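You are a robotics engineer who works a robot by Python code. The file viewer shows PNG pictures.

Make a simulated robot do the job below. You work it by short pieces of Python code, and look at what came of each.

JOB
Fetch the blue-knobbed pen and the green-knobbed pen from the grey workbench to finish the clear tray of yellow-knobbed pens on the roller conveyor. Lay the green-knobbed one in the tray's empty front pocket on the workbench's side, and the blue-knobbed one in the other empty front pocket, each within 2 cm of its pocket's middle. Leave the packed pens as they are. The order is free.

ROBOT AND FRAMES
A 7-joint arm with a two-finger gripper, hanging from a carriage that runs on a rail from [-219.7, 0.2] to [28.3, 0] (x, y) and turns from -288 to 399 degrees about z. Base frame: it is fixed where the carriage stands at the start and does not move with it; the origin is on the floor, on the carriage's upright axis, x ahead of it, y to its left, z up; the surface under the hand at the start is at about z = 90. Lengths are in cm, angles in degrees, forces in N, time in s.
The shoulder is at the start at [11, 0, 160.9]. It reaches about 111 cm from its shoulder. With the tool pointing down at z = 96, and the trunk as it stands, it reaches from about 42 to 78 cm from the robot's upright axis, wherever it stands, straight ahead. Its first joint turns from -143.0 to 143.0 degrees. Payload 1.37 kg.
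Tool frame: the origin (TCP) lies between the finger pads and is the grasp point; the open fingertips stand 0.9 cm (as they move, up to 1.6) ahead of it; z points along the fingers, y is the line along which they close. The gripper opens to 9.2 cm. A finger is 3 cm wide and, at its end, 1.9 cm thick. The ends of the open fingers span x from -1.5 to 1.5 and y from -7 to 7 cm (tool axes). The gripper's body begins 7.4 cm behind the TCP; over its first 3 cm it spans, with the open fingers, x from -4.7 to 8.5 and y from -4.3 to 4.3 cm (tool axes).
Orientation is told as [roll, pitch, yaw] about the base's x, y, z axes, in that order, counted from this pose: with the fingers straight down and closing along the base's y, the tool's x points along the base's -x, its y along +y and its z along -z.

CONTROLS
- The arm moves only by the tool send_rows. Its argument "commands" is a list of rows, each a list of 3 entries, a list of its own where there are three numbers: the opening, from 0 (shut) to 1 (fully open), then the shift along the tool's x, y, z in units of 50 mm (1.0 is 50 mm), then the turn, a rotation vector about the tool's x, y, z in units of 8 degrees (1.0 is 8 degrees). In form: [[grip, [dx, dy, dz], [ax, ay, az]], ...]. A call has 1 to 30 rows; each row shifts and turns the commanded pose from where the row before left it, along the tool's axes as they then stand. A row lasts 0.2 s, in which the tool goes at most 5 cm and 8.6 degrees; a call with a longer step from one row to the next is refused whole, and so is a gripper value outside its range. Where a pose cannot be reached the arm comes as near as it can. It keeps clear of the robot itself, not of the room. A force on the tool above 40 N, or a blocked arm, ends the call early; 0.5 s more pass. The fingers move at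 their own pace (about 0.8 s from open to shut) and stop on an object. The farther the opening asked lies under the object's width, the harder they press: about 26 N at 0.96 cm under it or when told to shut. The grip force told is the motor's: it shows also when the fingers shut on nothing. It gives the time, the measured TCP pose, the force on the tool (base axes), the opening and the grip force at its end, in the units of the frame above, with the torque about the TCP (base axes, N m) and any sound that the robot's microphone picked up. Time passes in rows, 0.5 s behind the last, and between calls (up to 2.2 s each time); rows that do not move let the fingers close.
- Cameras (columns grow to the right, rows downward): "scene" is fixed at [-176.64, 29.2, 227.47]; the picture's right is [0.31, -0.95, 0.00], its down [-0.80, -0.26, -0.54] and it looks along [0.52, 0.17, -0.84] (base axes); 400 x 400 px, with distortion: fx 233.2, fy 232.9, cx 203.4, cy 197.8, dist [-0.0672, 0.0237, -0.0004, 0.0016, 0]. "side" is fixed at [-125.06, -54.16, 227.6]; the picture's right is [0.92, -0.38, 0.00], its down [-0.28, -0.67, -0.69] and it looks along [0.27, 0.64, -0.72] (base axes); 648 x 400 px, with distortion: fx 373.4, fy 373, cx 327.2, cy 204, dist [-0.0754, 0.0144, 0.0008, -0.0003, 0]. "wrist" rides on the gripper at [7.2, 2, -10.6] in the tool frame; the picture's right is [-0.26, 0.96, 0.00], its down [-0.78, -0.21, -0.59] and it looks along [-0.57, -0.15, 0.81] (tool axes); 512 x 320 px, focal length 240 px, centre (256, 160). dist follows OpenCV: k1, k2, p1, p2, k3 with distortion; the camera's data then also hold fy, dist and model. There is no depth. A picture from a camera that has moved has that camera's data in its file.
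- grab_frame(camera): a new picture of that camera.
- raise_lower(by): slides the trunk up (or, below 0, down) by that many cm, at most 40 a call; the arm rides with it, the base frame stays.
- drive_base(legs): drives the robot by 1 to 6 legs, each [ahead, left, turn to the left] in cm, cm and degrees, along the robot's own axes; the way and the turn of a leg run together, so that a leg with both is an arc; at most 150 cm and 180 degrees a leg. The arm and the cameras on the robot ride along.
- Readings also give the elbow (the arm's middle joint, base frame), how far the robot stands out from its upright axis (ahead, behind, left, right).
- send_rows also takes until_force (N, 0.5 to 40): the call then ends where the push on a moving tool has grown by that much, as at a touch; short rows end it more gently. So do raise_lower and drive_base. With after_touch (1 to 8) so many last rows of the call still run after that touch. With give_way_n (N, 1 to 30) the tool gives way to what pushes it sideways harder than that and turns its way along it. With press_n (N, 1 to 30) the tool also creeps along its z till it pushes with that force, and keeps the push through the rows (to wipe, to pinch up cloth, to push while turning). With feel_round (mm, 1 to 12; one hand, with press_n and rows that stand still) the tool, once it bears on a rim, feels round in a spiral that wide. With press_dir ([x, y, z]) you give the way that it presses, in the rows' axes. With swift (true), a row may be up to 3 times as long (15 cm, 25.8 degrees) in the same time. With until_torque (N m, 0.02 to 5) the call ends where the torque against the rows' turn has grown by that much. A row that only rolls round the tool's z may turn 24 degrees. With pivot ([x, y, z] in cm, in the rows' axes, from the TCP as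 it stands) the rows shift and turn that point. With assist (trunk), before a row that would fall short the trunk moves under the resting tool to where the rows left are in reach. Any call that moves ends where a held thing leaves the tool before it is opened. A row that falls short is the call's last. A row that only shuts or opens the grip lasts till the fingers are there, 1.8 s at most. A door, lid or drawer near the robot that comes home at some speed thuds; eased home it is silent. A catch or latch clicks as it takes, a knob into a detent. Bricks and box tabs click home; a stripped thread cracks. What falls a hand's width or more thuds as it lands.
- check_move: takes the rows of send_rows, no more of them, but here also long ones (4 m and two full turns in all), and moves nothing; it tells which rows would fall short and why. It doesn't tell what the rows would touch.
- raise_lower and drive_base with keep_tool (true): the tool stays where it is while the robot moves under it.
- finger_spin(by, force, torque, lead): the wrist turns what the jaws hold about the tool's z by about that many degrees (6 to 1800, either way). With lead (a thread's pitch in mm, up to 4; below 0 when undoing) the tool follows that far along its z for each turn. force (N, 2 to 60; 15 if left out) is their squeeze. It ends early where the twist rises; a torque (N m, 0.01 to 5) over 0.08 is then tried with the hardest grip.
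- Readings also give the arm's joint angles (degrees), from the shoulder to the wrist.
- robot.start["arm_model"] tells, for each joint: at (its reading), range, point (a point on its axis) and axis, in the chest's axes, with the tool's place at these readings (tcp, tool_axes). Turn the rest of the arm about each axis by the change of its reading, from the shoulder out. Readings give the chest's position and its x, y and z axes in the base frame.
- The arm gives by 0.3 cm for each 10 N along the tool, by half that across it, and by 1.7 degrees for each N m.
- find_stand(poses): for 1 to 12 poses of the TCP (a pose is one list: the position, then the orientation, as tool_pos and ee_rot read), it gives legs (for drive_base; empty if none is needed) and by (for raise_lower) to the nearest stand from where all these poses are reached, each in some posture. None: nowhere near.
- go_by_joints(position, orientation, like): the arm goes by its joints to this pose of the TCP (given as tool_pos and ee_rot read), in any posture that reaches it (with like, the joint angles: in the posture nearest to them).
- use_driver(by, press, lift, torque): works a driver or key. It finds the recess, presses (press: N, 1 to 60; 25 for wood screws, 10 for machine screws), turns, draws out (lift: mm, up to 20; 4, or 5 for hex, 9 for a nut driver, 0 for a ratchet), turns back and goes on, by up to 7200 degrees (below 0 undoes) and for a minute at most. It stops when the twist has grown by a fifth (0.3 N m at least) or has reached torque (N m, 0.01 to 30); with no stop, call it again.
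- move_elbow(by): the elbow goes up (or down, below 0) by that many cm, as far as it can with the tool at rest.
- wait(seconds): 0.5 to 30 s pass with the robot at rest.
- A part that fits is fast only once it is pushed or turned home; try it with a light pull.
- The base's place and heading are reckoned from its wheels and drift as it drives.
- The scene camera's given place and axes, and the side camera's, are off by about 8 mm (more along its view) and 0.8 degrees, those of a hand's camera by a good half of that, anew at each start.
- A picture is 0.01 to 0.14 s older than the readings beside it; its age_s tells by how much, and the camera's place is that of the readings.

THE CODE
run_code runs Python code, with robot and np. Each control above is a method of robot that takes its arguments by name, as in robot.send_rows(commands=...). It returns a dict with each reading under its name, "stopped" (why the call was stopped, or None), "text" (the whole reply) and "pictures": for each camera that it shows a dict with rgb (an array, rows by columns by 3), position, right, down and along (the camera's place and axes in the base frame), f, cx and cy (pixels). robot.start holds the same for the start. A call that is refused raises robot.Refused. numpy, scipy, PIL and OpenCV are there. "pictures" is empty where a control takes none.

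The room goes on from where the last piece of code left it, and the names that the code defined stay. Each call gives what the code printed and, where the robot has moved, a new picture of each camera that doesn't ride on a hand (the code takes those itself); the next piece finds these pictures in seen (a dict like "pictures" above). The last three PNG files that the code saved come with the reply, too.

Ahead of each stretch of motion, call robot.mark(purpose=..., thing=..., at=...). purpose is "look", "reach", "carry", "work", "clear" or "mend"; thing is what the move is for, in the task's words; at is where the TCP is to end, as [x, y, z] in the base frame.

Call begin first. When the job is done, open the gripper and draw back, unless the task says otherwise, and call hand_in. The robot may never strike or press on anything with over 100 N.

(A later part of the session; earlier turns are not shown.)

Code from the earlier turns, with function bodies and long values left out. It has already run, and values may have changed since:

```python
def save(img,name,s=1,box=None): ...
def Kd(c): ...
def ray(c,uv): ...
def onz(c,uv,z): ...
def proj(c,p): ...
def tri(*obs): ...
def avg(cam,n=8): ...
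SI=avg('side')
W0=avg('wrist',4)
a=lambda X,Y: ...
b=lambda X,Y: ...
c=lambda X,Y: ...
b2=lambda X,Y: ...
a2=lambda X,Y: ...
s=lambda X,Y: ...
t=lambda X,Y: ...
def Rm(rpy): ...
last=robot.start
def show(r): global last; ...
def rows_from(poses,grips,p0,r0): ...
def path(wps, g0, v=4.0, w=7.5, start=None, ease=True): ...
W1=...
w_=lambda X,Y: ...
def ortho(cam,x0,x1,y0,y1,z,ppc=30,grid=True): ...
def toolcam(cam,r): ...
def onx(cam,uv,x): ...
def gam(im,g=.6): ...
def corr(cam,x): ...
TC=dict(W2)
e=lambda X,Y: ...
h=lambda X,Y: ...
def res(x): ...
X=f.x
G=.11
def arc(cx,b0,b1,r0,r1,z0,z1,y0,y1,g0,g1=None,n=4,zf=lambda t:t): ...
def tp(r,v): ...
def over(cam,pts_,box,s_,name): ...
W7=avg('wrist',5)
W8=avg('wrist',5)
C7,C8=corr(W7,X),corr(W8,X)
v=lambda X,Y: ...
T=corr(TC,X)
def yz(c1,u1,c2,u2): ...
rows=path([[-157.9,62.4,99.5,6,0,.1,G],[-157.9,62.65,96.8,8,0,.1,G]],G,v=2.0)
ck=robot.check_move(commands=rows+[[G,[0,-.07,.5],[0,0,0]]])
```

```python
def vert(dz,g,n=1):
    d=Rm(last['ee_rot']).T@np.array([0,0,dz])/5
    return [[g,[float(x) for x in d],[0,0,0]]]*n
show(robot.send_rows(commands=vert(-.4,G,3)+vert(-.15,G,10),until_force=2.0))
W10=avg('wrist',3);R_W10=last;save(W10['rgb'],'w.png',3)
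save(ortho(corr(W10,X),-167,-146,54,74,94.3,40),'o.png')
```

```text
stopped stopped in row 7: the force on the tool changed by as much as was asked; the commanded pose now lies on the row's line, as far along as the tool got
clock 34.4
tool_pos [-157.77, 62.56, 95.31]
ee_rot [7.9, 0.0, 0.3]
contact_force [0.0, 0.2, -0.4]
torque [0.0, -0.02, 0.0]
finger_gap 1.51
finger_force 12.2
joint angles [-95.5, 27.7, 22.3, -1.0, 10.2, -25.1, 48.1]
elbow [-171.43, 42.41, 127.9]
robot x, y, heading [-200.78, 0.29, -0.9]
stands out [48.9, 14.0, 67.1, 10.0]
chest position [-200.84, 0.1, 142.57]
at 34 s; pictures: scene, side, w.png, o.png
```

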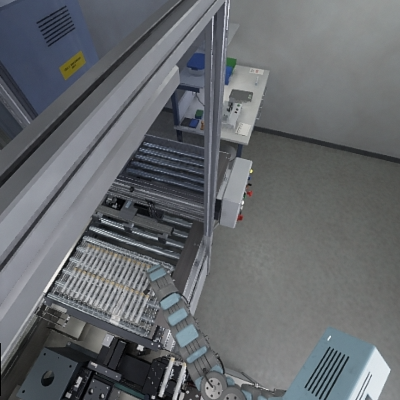

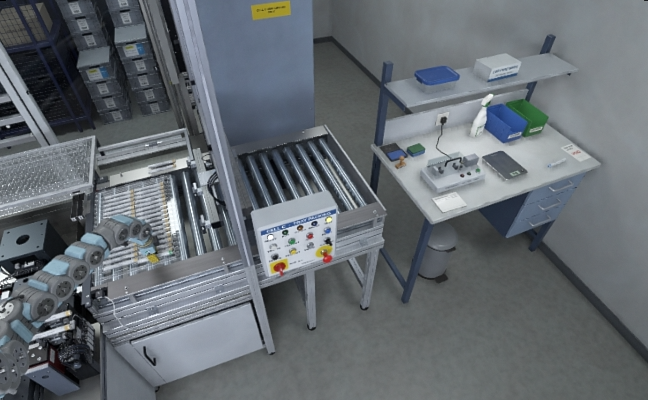

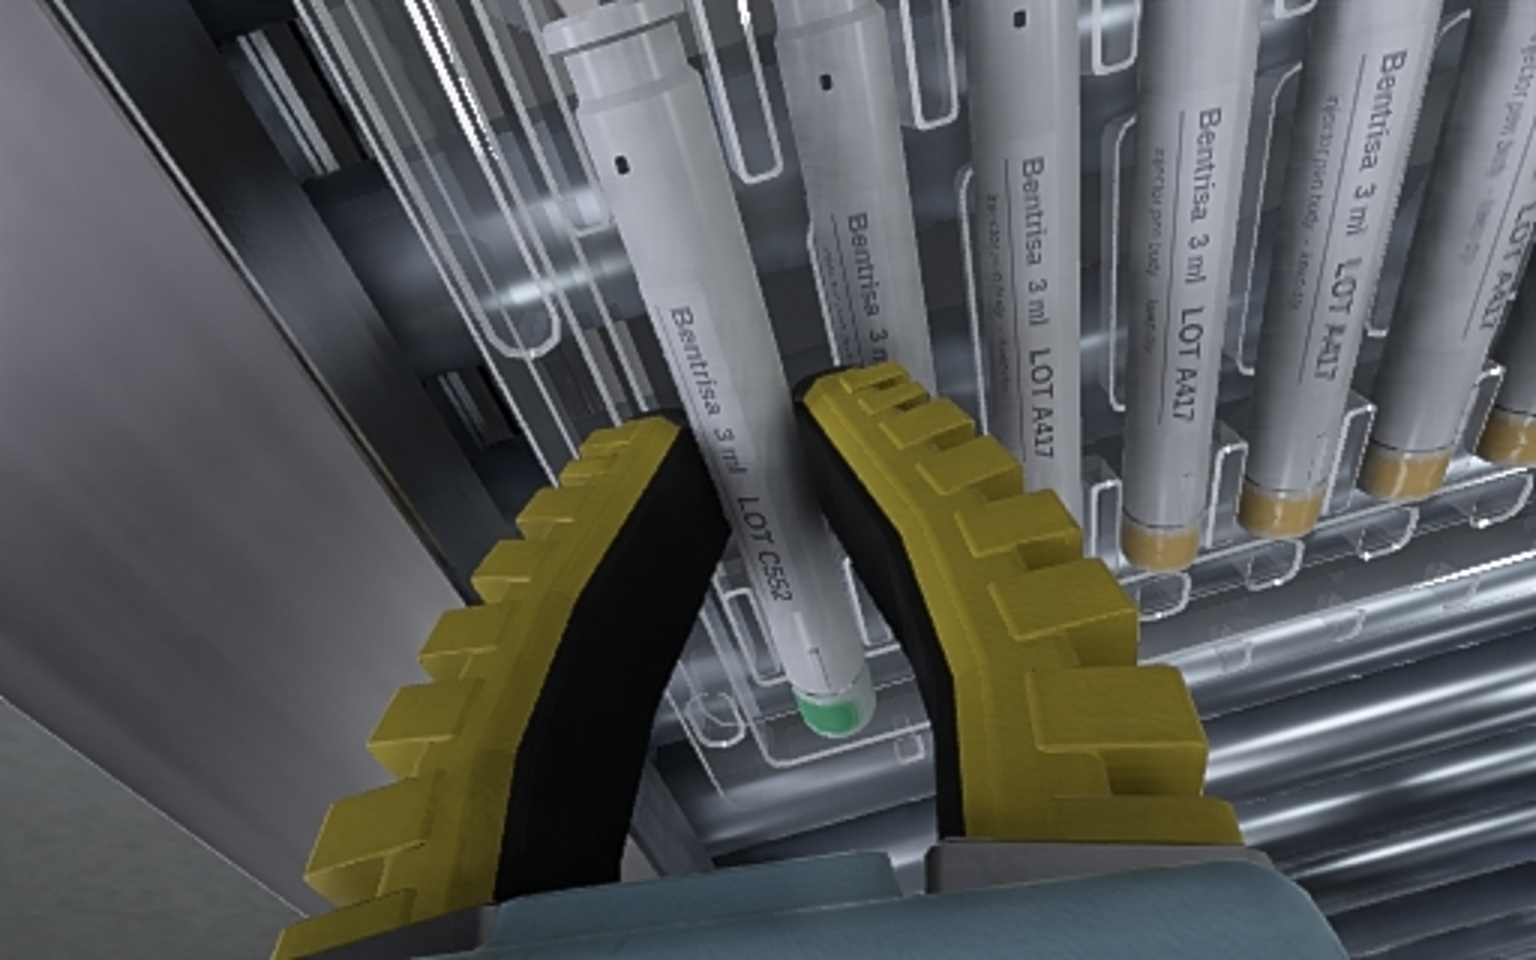

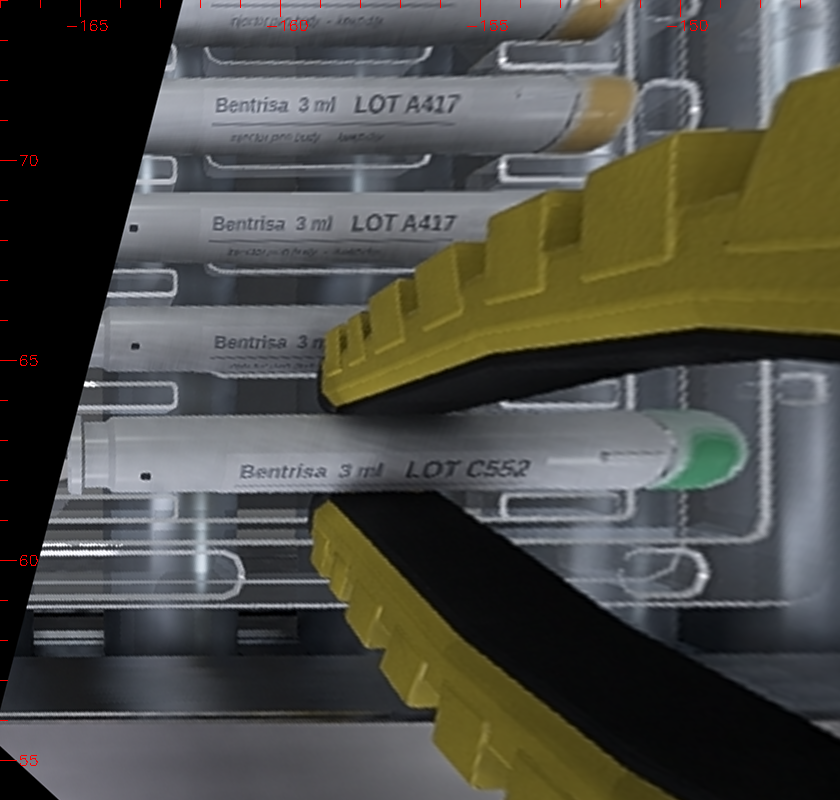

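```python
robot.mark(purpose='clear',thing='green-knobbed pen',at=[-157.8,62.6,102.3])
Z=[0,0,0]
show(robot.send_rows(commands=[[.17,Z,Z],[.21,Z,Z],[.25,Z,Z]]))
W11=avg('wrist',3);R_W11=last;save(W11['rgb'],'w.png',3)
save(ortho(corr(W11,X),-167,-146,54,74,94.3,40),'o.png')
```

```text
stopped None
clock 35.5
tool_pos [-157.78, 62.69, 95.45]
ee_rot [7.9, 0.0, 0.3]
contact_force [-0.3, 1.2, 2.0]
torque [-0.02, 0.02, 0.0]
finger_gap 2.47
finger_force 2.3
joint angles [-95.5, 27.7, 22.3, -1.0, 10.1, -25.1, 48.1]
elbow [-171.5, 42.84, 128.05]
robot x, y, heading [-200.78, 0.29, -0.9]
stands out [48.9, 14.0, 67.2, 10.0]
chest position [-200.84, 0.13, 142.58]
at 36 s; pictures: scene, side, w.png, o.png
```

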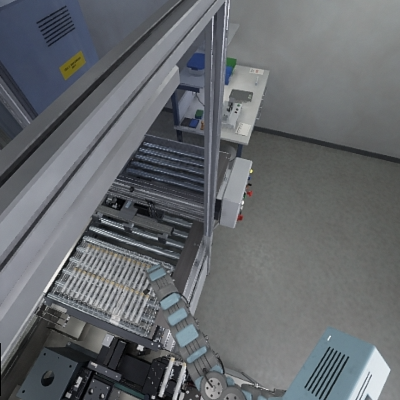

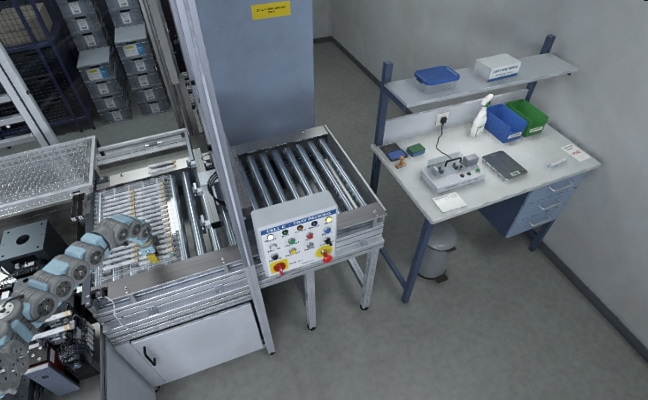

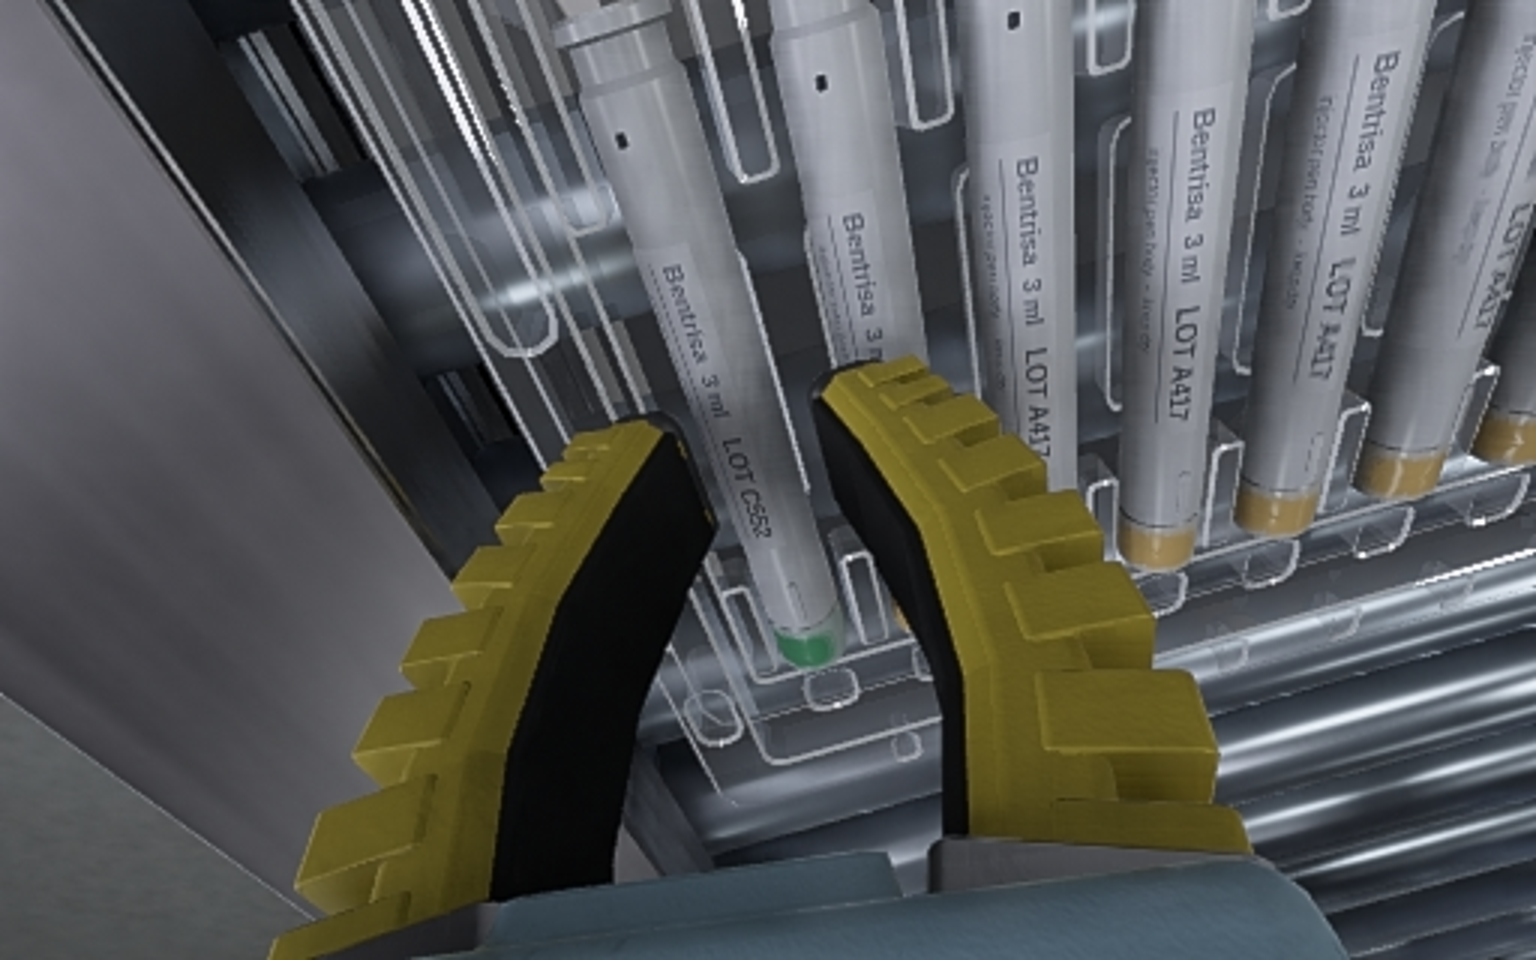

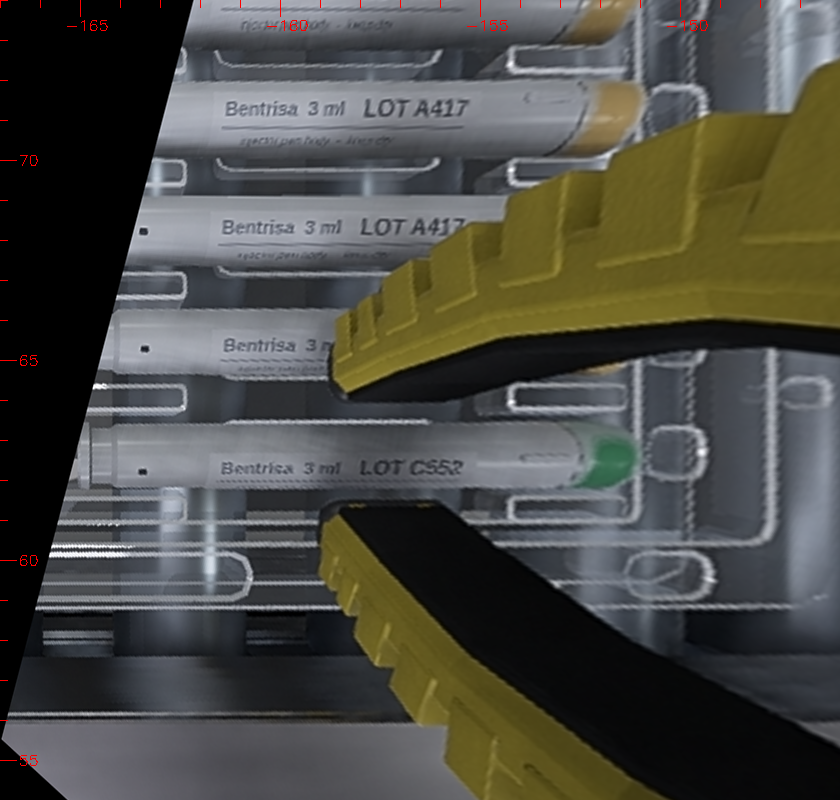

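```python
print('wall',onz(SI,s(1400,680),0),onz(SI,s(1600,875),0))
wp=[[-157.7,62.3,99.5,6,0,1,.25],[-152,57,102.3,0,0,15,.35],[-142.5,48,102.3,0,0,33,.42],[-133,33,101,0,0,55,.42],[-128.3,18.5,100,0,0,75,.42],[-127,3.5,99,0,0,95,.42]]
rows=path(wp,.25,v=4.5)
ck=robot.check_move(commands=rows);print(len(rows),ck['text'],np.array(rows[0][1])*5)
if 'every row' in ck['text']:
    robot.mark(purpose='clear',thing='green-knobbed pen',at=[-127,3.5,99])
    show(robot.send_rows(commands=rows))
    SC2=avg('scene');SI2=avg('side')
    save(SC2['rgb'],'a.png',6,(35,215,205,365));save(SI2['rgb'],'b.png',6,(75,160,255,320))
```

```text
wall [91.35 18.59  0.  ] [ 94.86 -48.36   0.  ]
18 every row is in reach [-0.02  0.2  -2.19]
stopped None
clock 40.3
tool_pos [-127.1, 3.4, 98.31]
ee_rot [0.2, -0.1, 95.1]
contact_force [-0.4, -1.1, -0.4]
torque [0.01, -0.02, 0.01]
finger_gap 3.89
finger_force 2.5
joint angles [-50.2, 19.5, 32.8, 8.5, 29.9, -35.9, -98.0]
elbow [-149.57, 4.74, 123.52]
robot x, y, heading [-200.78, 0.29, -0.9]
stands out [79.4, 14.0, 19.4, 10.9]
chest position [-200.78, 0.06, 142.41]
at 40 s; pictures: scene, side, a.png, b.png
```

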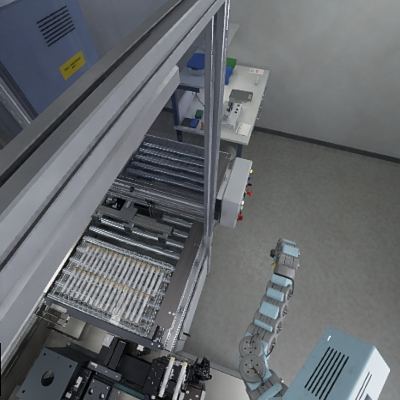

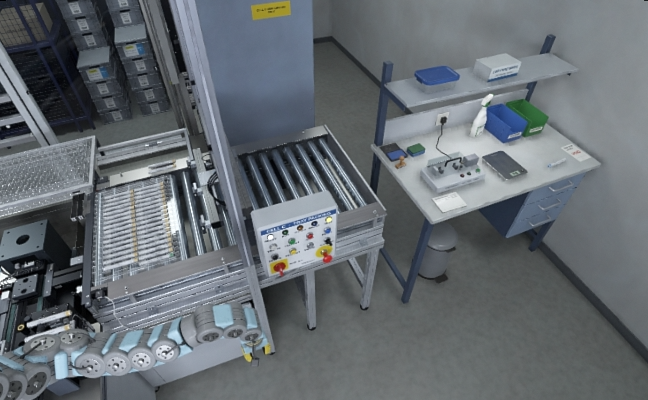

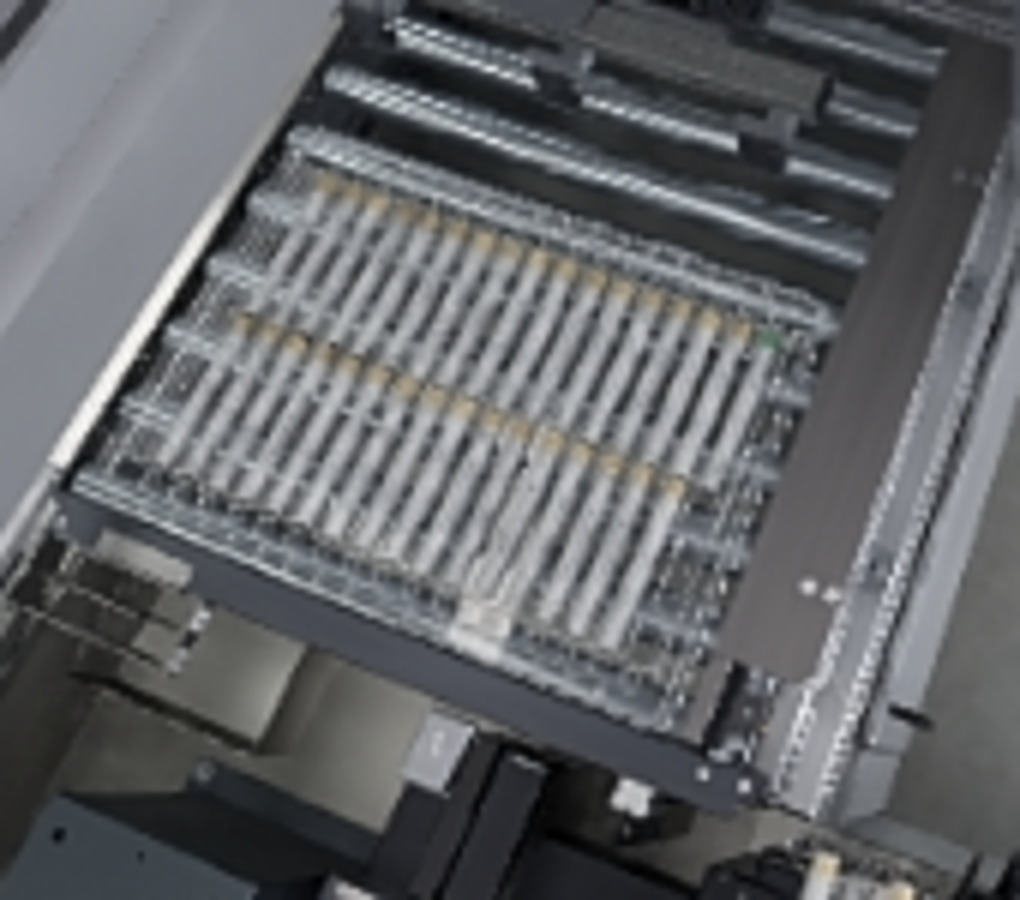

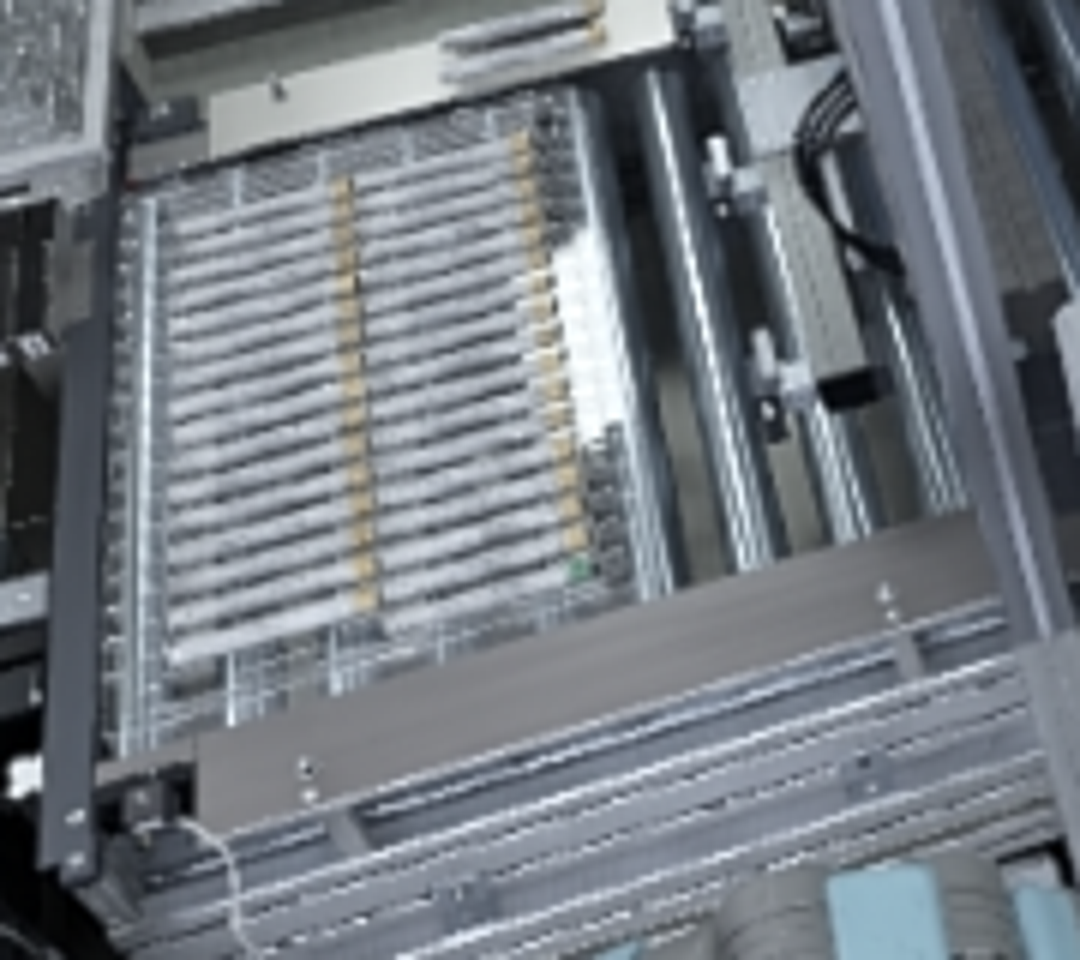

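```python
robot.mark(purpose='reach',thing='blue-knobbed pen',at=[64,48.3,91.8])
show(robot.drive_base(legs=[[150,0,0],[51,0,0]]))
for p in [(222,660),(370,950)]: print(onz(corr(W0,X),c(*p),91.2))
save(np.vstack([ortho(corr(k,X),52,77,42,53,91.2,40) for k in (W0,W1)]),'o2.png')
W12=avg('wrist',2);save(W12['rgb'],'w.png',2)
```

```text
stopped None
clock 50.4
tool_pos [72.23, 2.41, 98.35]
ee_rot [0.1, -0.2, 94.5]
contact_force [0.0, 0.5, -0.4]
torque [0.02, 0.0, -0.01]
finger_gap 3.89
finger_force 2.6
joint angles [-50.2, 19.5, 32.7, 8.5, 29.9, -35.9, -98.0]
elbow [49.53, 3.69, 123.54]
robot x, y, heading [-1.52, 0.05, -1.6]
stands out [79.4, 14.0, 19.4, 10.9]
chest position [-1.64, 0.05, 142.3]
[56.17 47.77 91.2 ]
[71.35 48.71 91.2 ]
at 50 s; pictures: scene, side, o2.png, w.png
```

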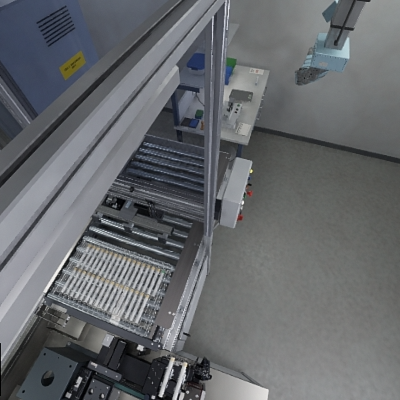

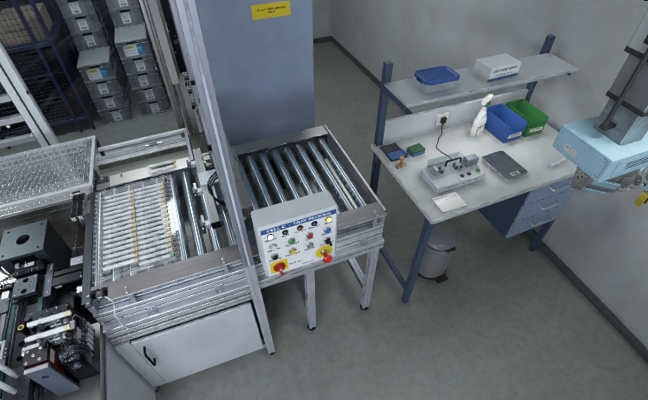

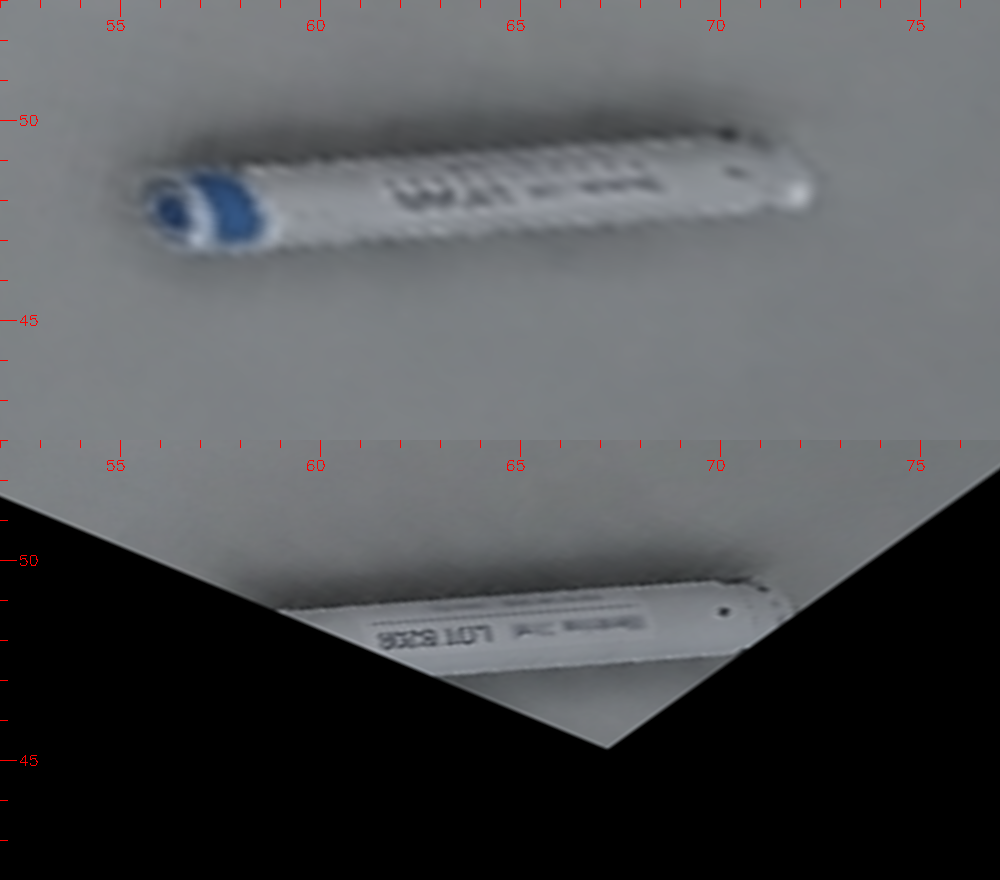

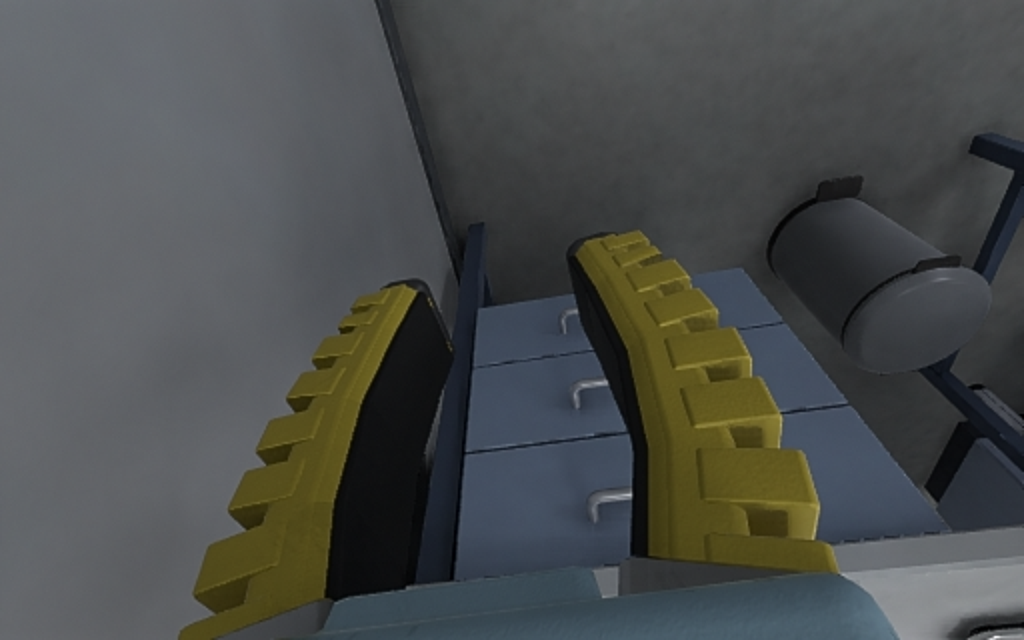

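```python
wp=[[73,18,99.3,0,0,124,.42],[70.5,34,100.3,0,0,154,.42],[63.6,48.25,100.5,0,0,183.7,.42]]
rows=path(wp,.42,v=4.5)
ck=robot.check_move(commands=rows);print(len(rows),ck['text'])
print(robot.check_move(commands=rows+[[.42,[0,0,.44],Z]]*4)['text'])
if 'every row' in ck['text']:
    show(robot.send_rows(commands=rows))
    W13=avg('wrist',3);R_W13=last;save(W13['rgb'],'w.png',2.5)
    save(ortho(corr(W13,X),52,77,42,55,91.4,40),'o.png')
```

```text
13 would fall short: row 12, 13 (row 12: the arm can't take that pose from this posture; short by 2.1 cm and 4.0 degrees; the last pose is in reach with the trunk moved by -10.0 cm; with assist the robot looks for a place from which the rows are in reach)
would fall short: row 12, 13, 14, 15, 16, 17 (row 12: the arm can't take that pose from this posture; short by 2.1 cm and 4.0 degrees; the last pose is in reach with the trunk moved by -15.0 cm; with assist the robot looks for a place from which the rows are in reach)
at 50 s; pictures: scene, side
```

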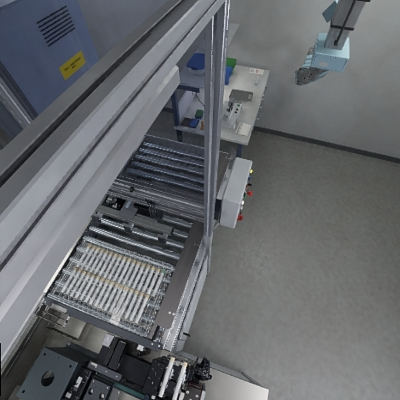

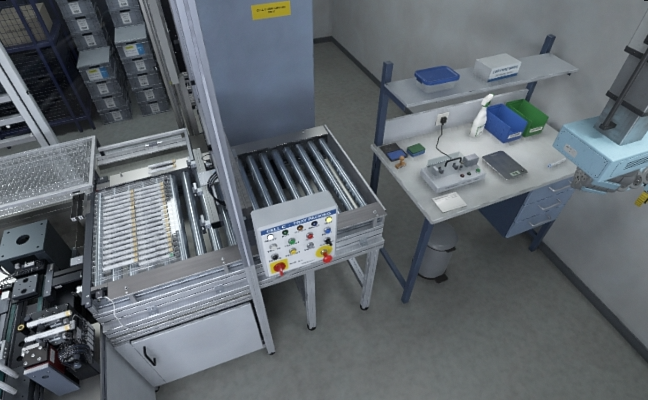

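```python
wall=onz(corr(W12,X),(422/2,130/2),0);print('wall',wall)
if wall[0]>89:
    show(robot.drive_base(legs=[[6,0,0]]))
    wp=[[77.5,18,99.3,0,0,124,.42],[72.5,34,100.3,0,0,154,.42],[63.6,48.25,100.5,0,0,183.7,.42]]
    rows=path(wp,.42,v=4.5)
    ck=robot.check_move(commands=rows+[[.42,[0,0,.44],Z]]*4);print(len(rows),ck['text'])
    if 'every row' in ck['text']:
        show(robot.send_rows(commands=rows))
        W13=avg('wrist',3);R_W13=last;save(W13['rgb'],'w.png',2.5)
        save(ortho(corr(W13,X),52,77,42,55,91.4,40),'o.png')
```

```text
wall [93.97 18.58  0.  ]
stopped None
clock 51.6
tool_pos [78.15, 2.45, 98.49]
ee_rot [0.2, -0.2, 94.6]
contact_force [0.1, -0.2, -0.2]
torque [-0.01, -0.01, 0.03]
finger_gap 3.89
finger_force 2.7
joint angles [-50.2, 19.5, 32.7, 8.5, 29.9, -35.9, -98.0]
elbow [55.64, 3.84, 123.36]
robot x, y, heading [4.16, 0.09, -1.5]
stands out [79.4, 14.0, 19.4, 10.9]
chest position [4.21, 0.05, 142.48]
13 every row is in reach
stopped None
clock 54.7
tool_pos [63.89, 48.3, 100.16]
ee_rot [0.1, 0.0, -176.4]
contact_force [-0.2, 0.0, 0.1]
torque [0.01, -0.01, 0.01]
finger_gap 3.89
finger_force 2.8
joint angles [-76.9, 26.3, 20.6, 4.0, 7.3, -32.5, -147.9]
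elbow [45.76, 35.18, 128.51]
robot x, y, heading [4.2, 0.09, -1.5]
stands out [68.3, 14.0, 56.5, 10.0]
chest position [4.24, 0.04, 142.47]
at 55 s; pictures: scene, side, w.png, o.png
```

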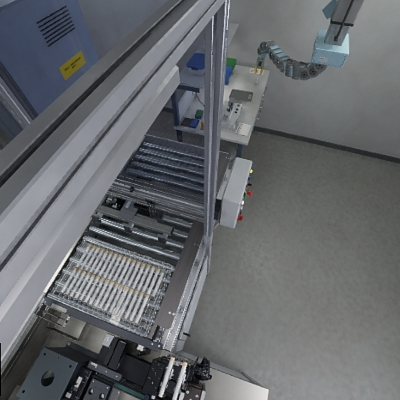

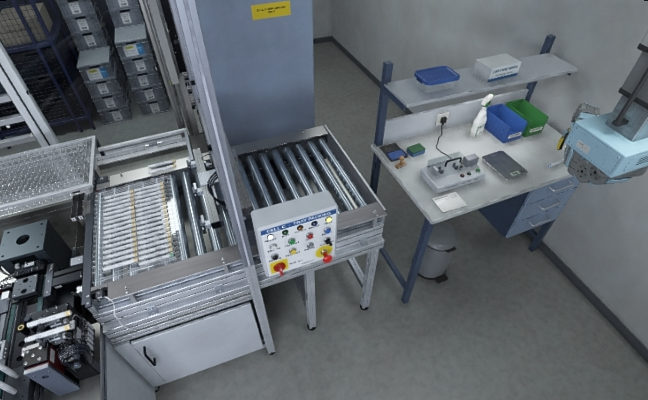

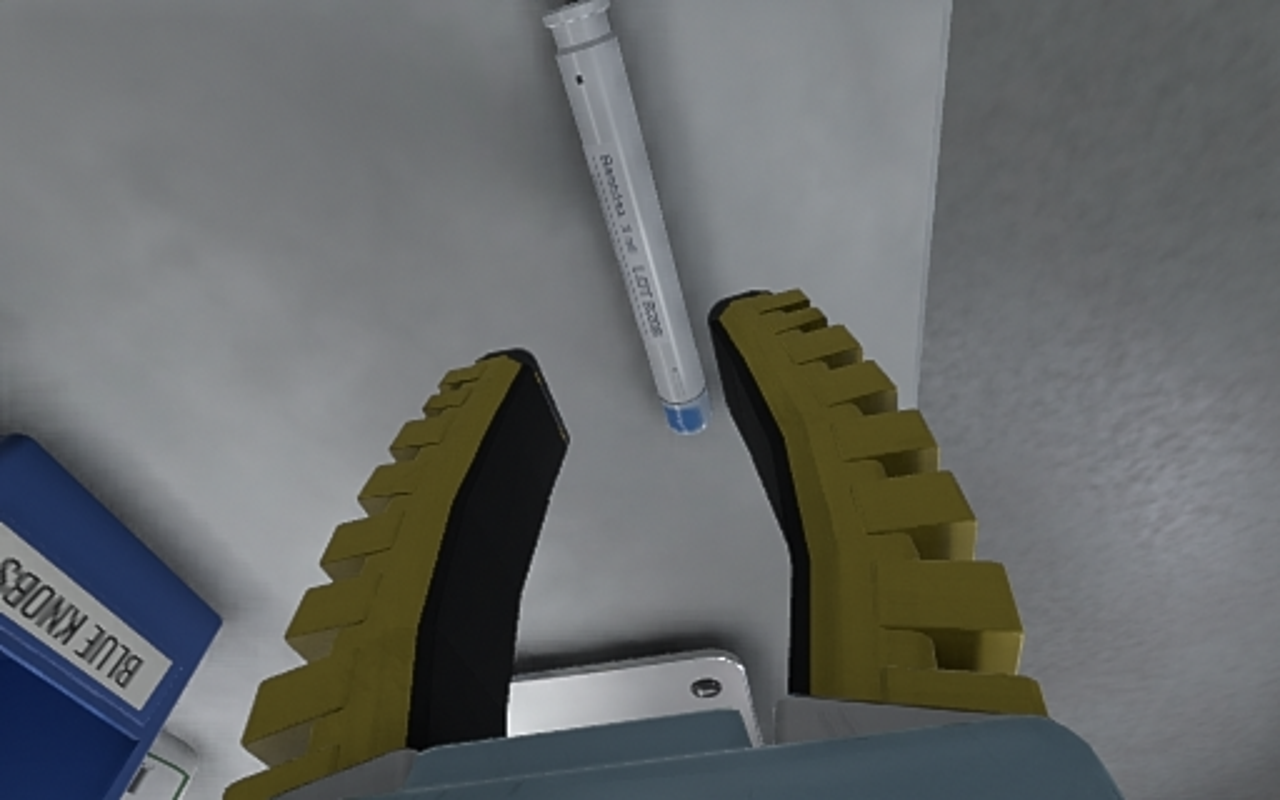

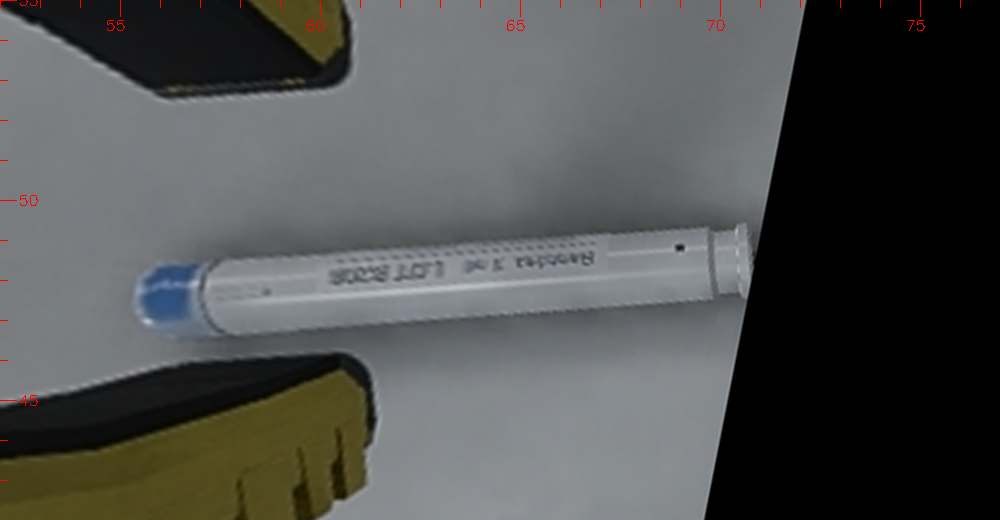

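```python
robot.mark(purpose='reach',thing='blue-knobbed pen',at=[63.4,47.97,91.8])
rows=path([[63.4,47.97,96,0,0,183.9,.42],[63.4,47.97,93.0,0,0,183.9,.42]],.42,v=2.2)+[[.42,[0,0,.14],Z],[.42,[0,0,.08],Z]]
show(robot.send_rows(commands=rows))
W14=avg('wrist',2);R_W14=last;save(W14['rgb'],'w.png',2.5)
```

```text
stopped None
clock 56.6
tool_pos [63.31, 47.93, 92.12]
ee_rot [0.1, 0.1, -176.0]
contact_force [0.8, -0.4, 0.2]
torque [-0.03, 0.01, 0.02]
finger_gap 3.89
finger_force 2.9
joint angles [-71.4, 25.1, 16.5, 1.9, 7.8, -28.4, -146.8]
elbow [46.02, 35.11, 124.12]
robot x, y, heading [4.2, 0.09, -1.5]
stands out [67.8, 14.0, 56.2, 10.0]
chest position [4.4, 0.04, 142.52]
at 57 s; pictures: scene, side, w.png
```

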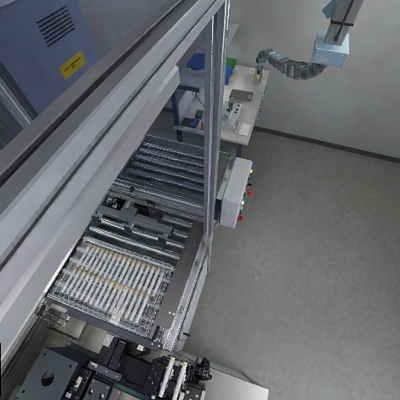

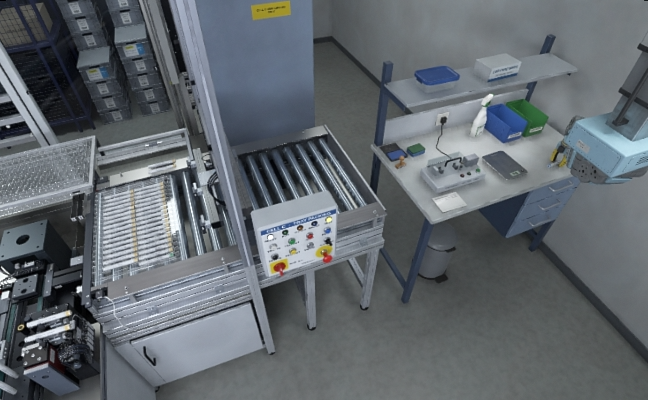

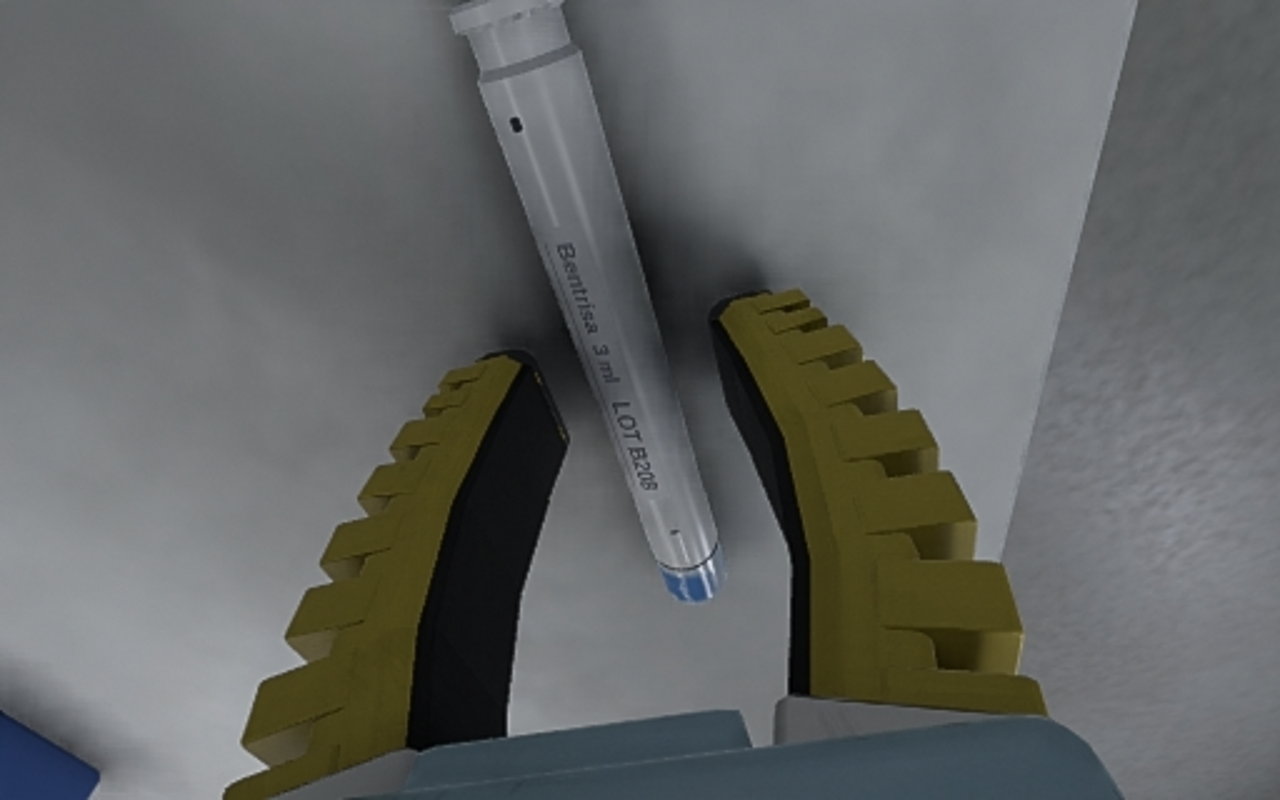

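```python
show(robot.send_rows(commands=[[.42,[.015,0,.05],Z],[G,Z,Z]]))
if 1.3<last['finger_gap']<2.0 and last['finger_force']>8:
    robot.mark(purpose='carry',thing='blue-knobbed pen',at=[-173.2,62.6,95.4])
    show(robot.raise_lower(by=8))
W15=avg('wrist',3);R_W15=last;save(W15['rgb'],'w.png',2.5)
```

```text
stopped None
clock 57.8
tool_pos [63.39, 48.1, 91.89]
ee_rot [0.0, 0.1, -176.0]
contact_force [0.2, -0.2, 3.4]
torque [0.0, -0.03, 0.02]
finger_gap 1.58
finger_force 14.1
joint angles [-71.1, 25.1, 16.3, 1.8, 7.9, -28.3, -146.8]
elbow [46.11, 34.87, 123.96]
robot x, y, heading [4.2, 0.09, -1.5]
stands out [67.8, 14.0, 56.2, 10.0]
chest position [4.41, 0.05, 142.53]
stopped None
clock 59.3
tool_pos [63.48, 47.98, 99.74]
ee_rot [0.0, 0.1, -176.0]
contact_force [-0.2, 0.9, 0.4]
torque [0.01, -0.05, -0.01]
finger_gap 1.5
finger_force 12.3
joint angles [-70.9, 25.1, 16.2, 1.9, 7.9, -28.4, -146.8]
elbow [45.78, 34.73, 132.03]
robot x, y, heading [4.19, 0.09, -1.5]
stands out [67.8, 14.0, 56.2, 10.0]
chest position [4.34, -0.0, 150.4]
at 59 s; pictures: scene, side, w.png
```

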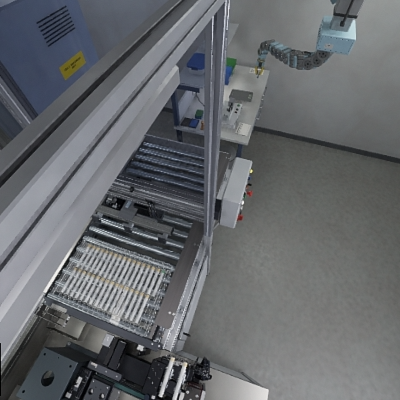

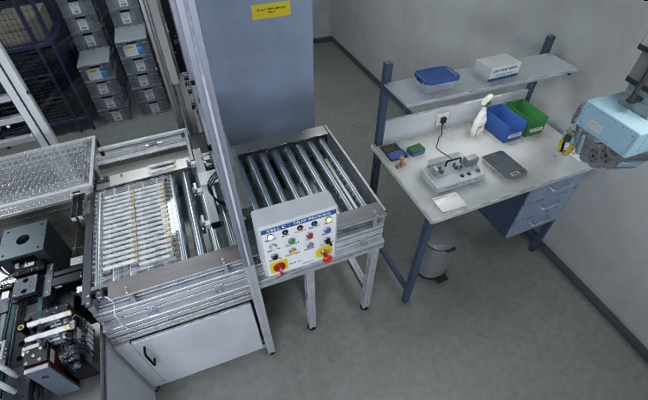

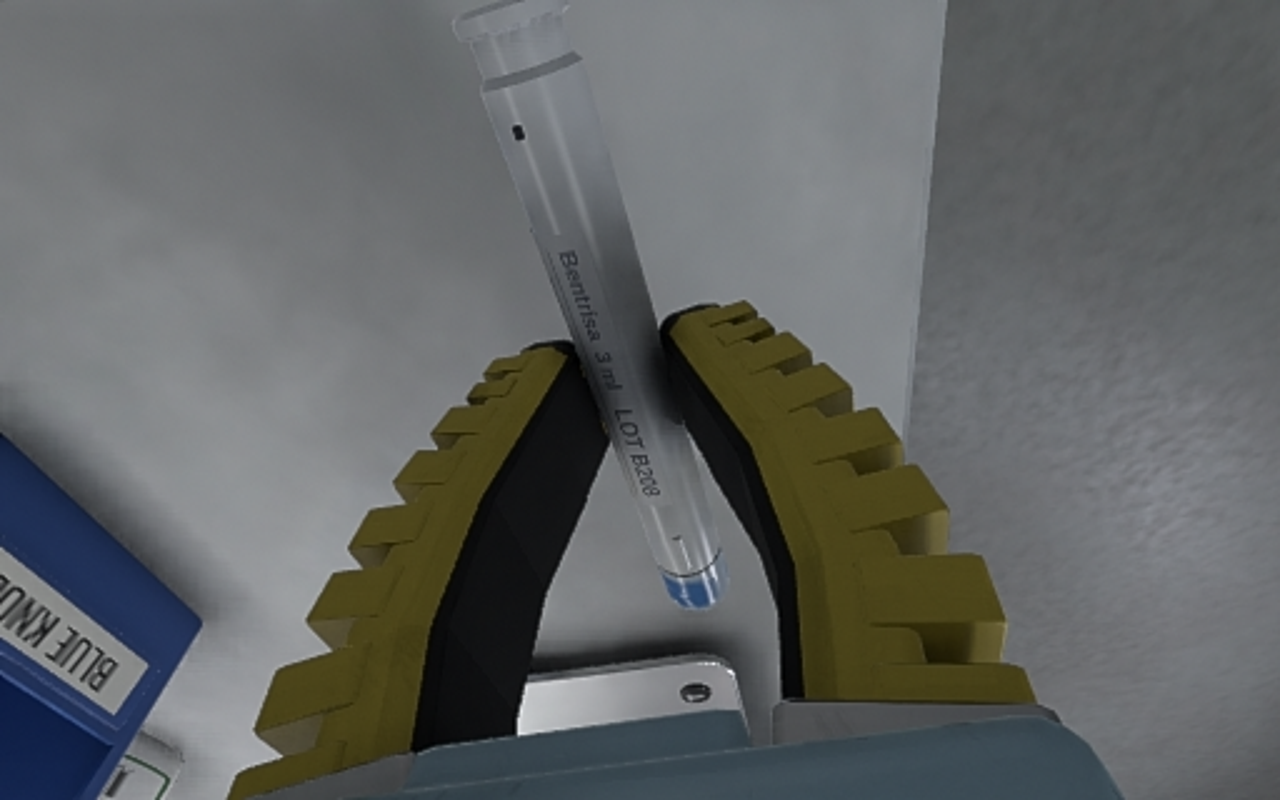

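```python
wp=[[71.5,34,101.5,0,0,154,G],[75.5,19,103,0,0,124,G],[76.3,3.5,104,0,0,95,G]]
rows=path(wp,G,v=4.5)
ck=robot.check_move(commands=rows);print(len(rows),ck['text'])
if 'every row' in ck['text']:
    show(robot.send_rows(commands=rows))
    if not last['stopped'] and last['stands out'][2]<20.5 and last['finger_force']>8:
        show(robot.drive_base(legs=[[-150,0,0],[-52,0,0]]))
save(avg('wrist',1)['rgb'],'w.png',2.5)
```

```text
13 every row is in reach
stopped None
clock 62.5
tool_pos [76.16, 3.16, 104.2]
ee_rot [0.1, 0.2, 95.1]
contact_force [-0.8, -0.3, 0.2]
torque [-0.02, -0.03, 0.02]
finger_gap 1.5
finger_force 12.6
joint angles [-56.4, 33.1, 36.2, -6.0, -9.7, -23.0, -108.9]
elbow [56.93, 8.2, 140.96]
robot x, y, heading [4.19, 0.09, -1.5]
stands out [77.8, 14.0, 23.6, 10.7]
chest position [4.34, -0.0, 150.39]
at 63 s; pictures: scene, side, w.png
```

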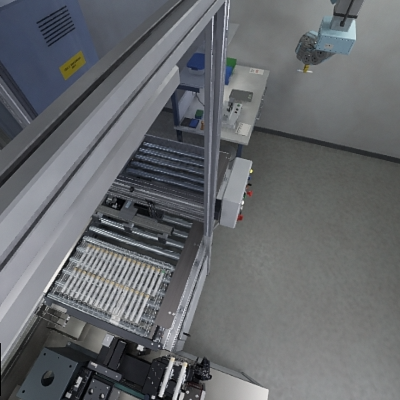

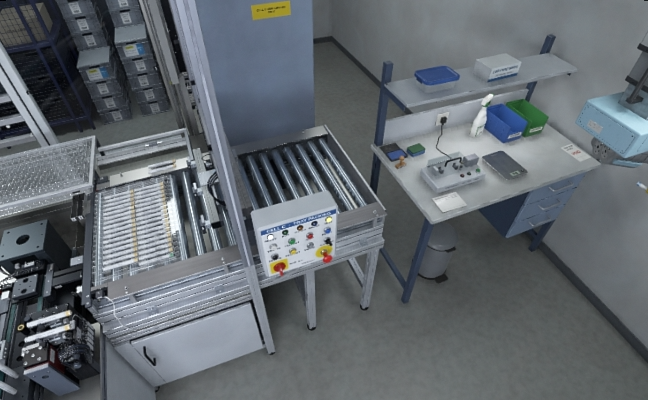

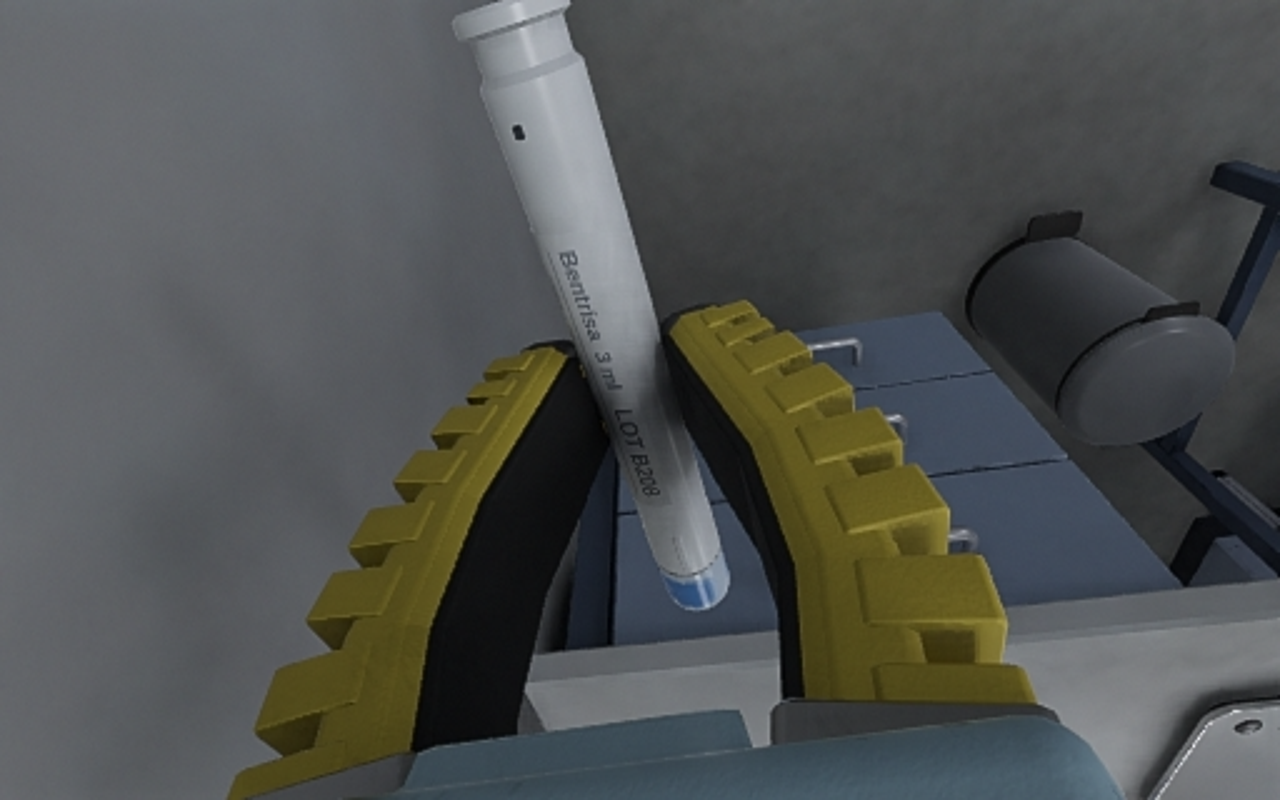

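```python
show(robot.drive_base(legs=[[-150,0,0],[-52,0,0]]))
q=[tp(last,[-6.6,0,.35]),tp(last,[7.3,0,.35]),tp(last,[0,0,.35])]
over(avg('side',4),q,(200,290,300,390),8,'b.png')
```

```text
stopped None
clock 72.5
tool_pos [-123.5, 4.23, 104.2]
ee_rot [0.1, 0.2, 95.7]
contact_force [0.1, 0.1, -0.6]
torque [-0.03, -0.03, 0.02]
finger_gap 1.5
finger_force 12.4
joint angles [-56.4, 33.1, 36.2, -6.0, -9.6, -23.1, -108.8]
elbow [-142.68, 8.68, 141.06]
robot x, y, heading [-195.37, -0.24, -0.9]
stands out [77.8, 14.0, 23.6, 10.7]
chest position [-195.3, 0.18, 150.41]
at 73 s; pictures: scene, side, b.png
```

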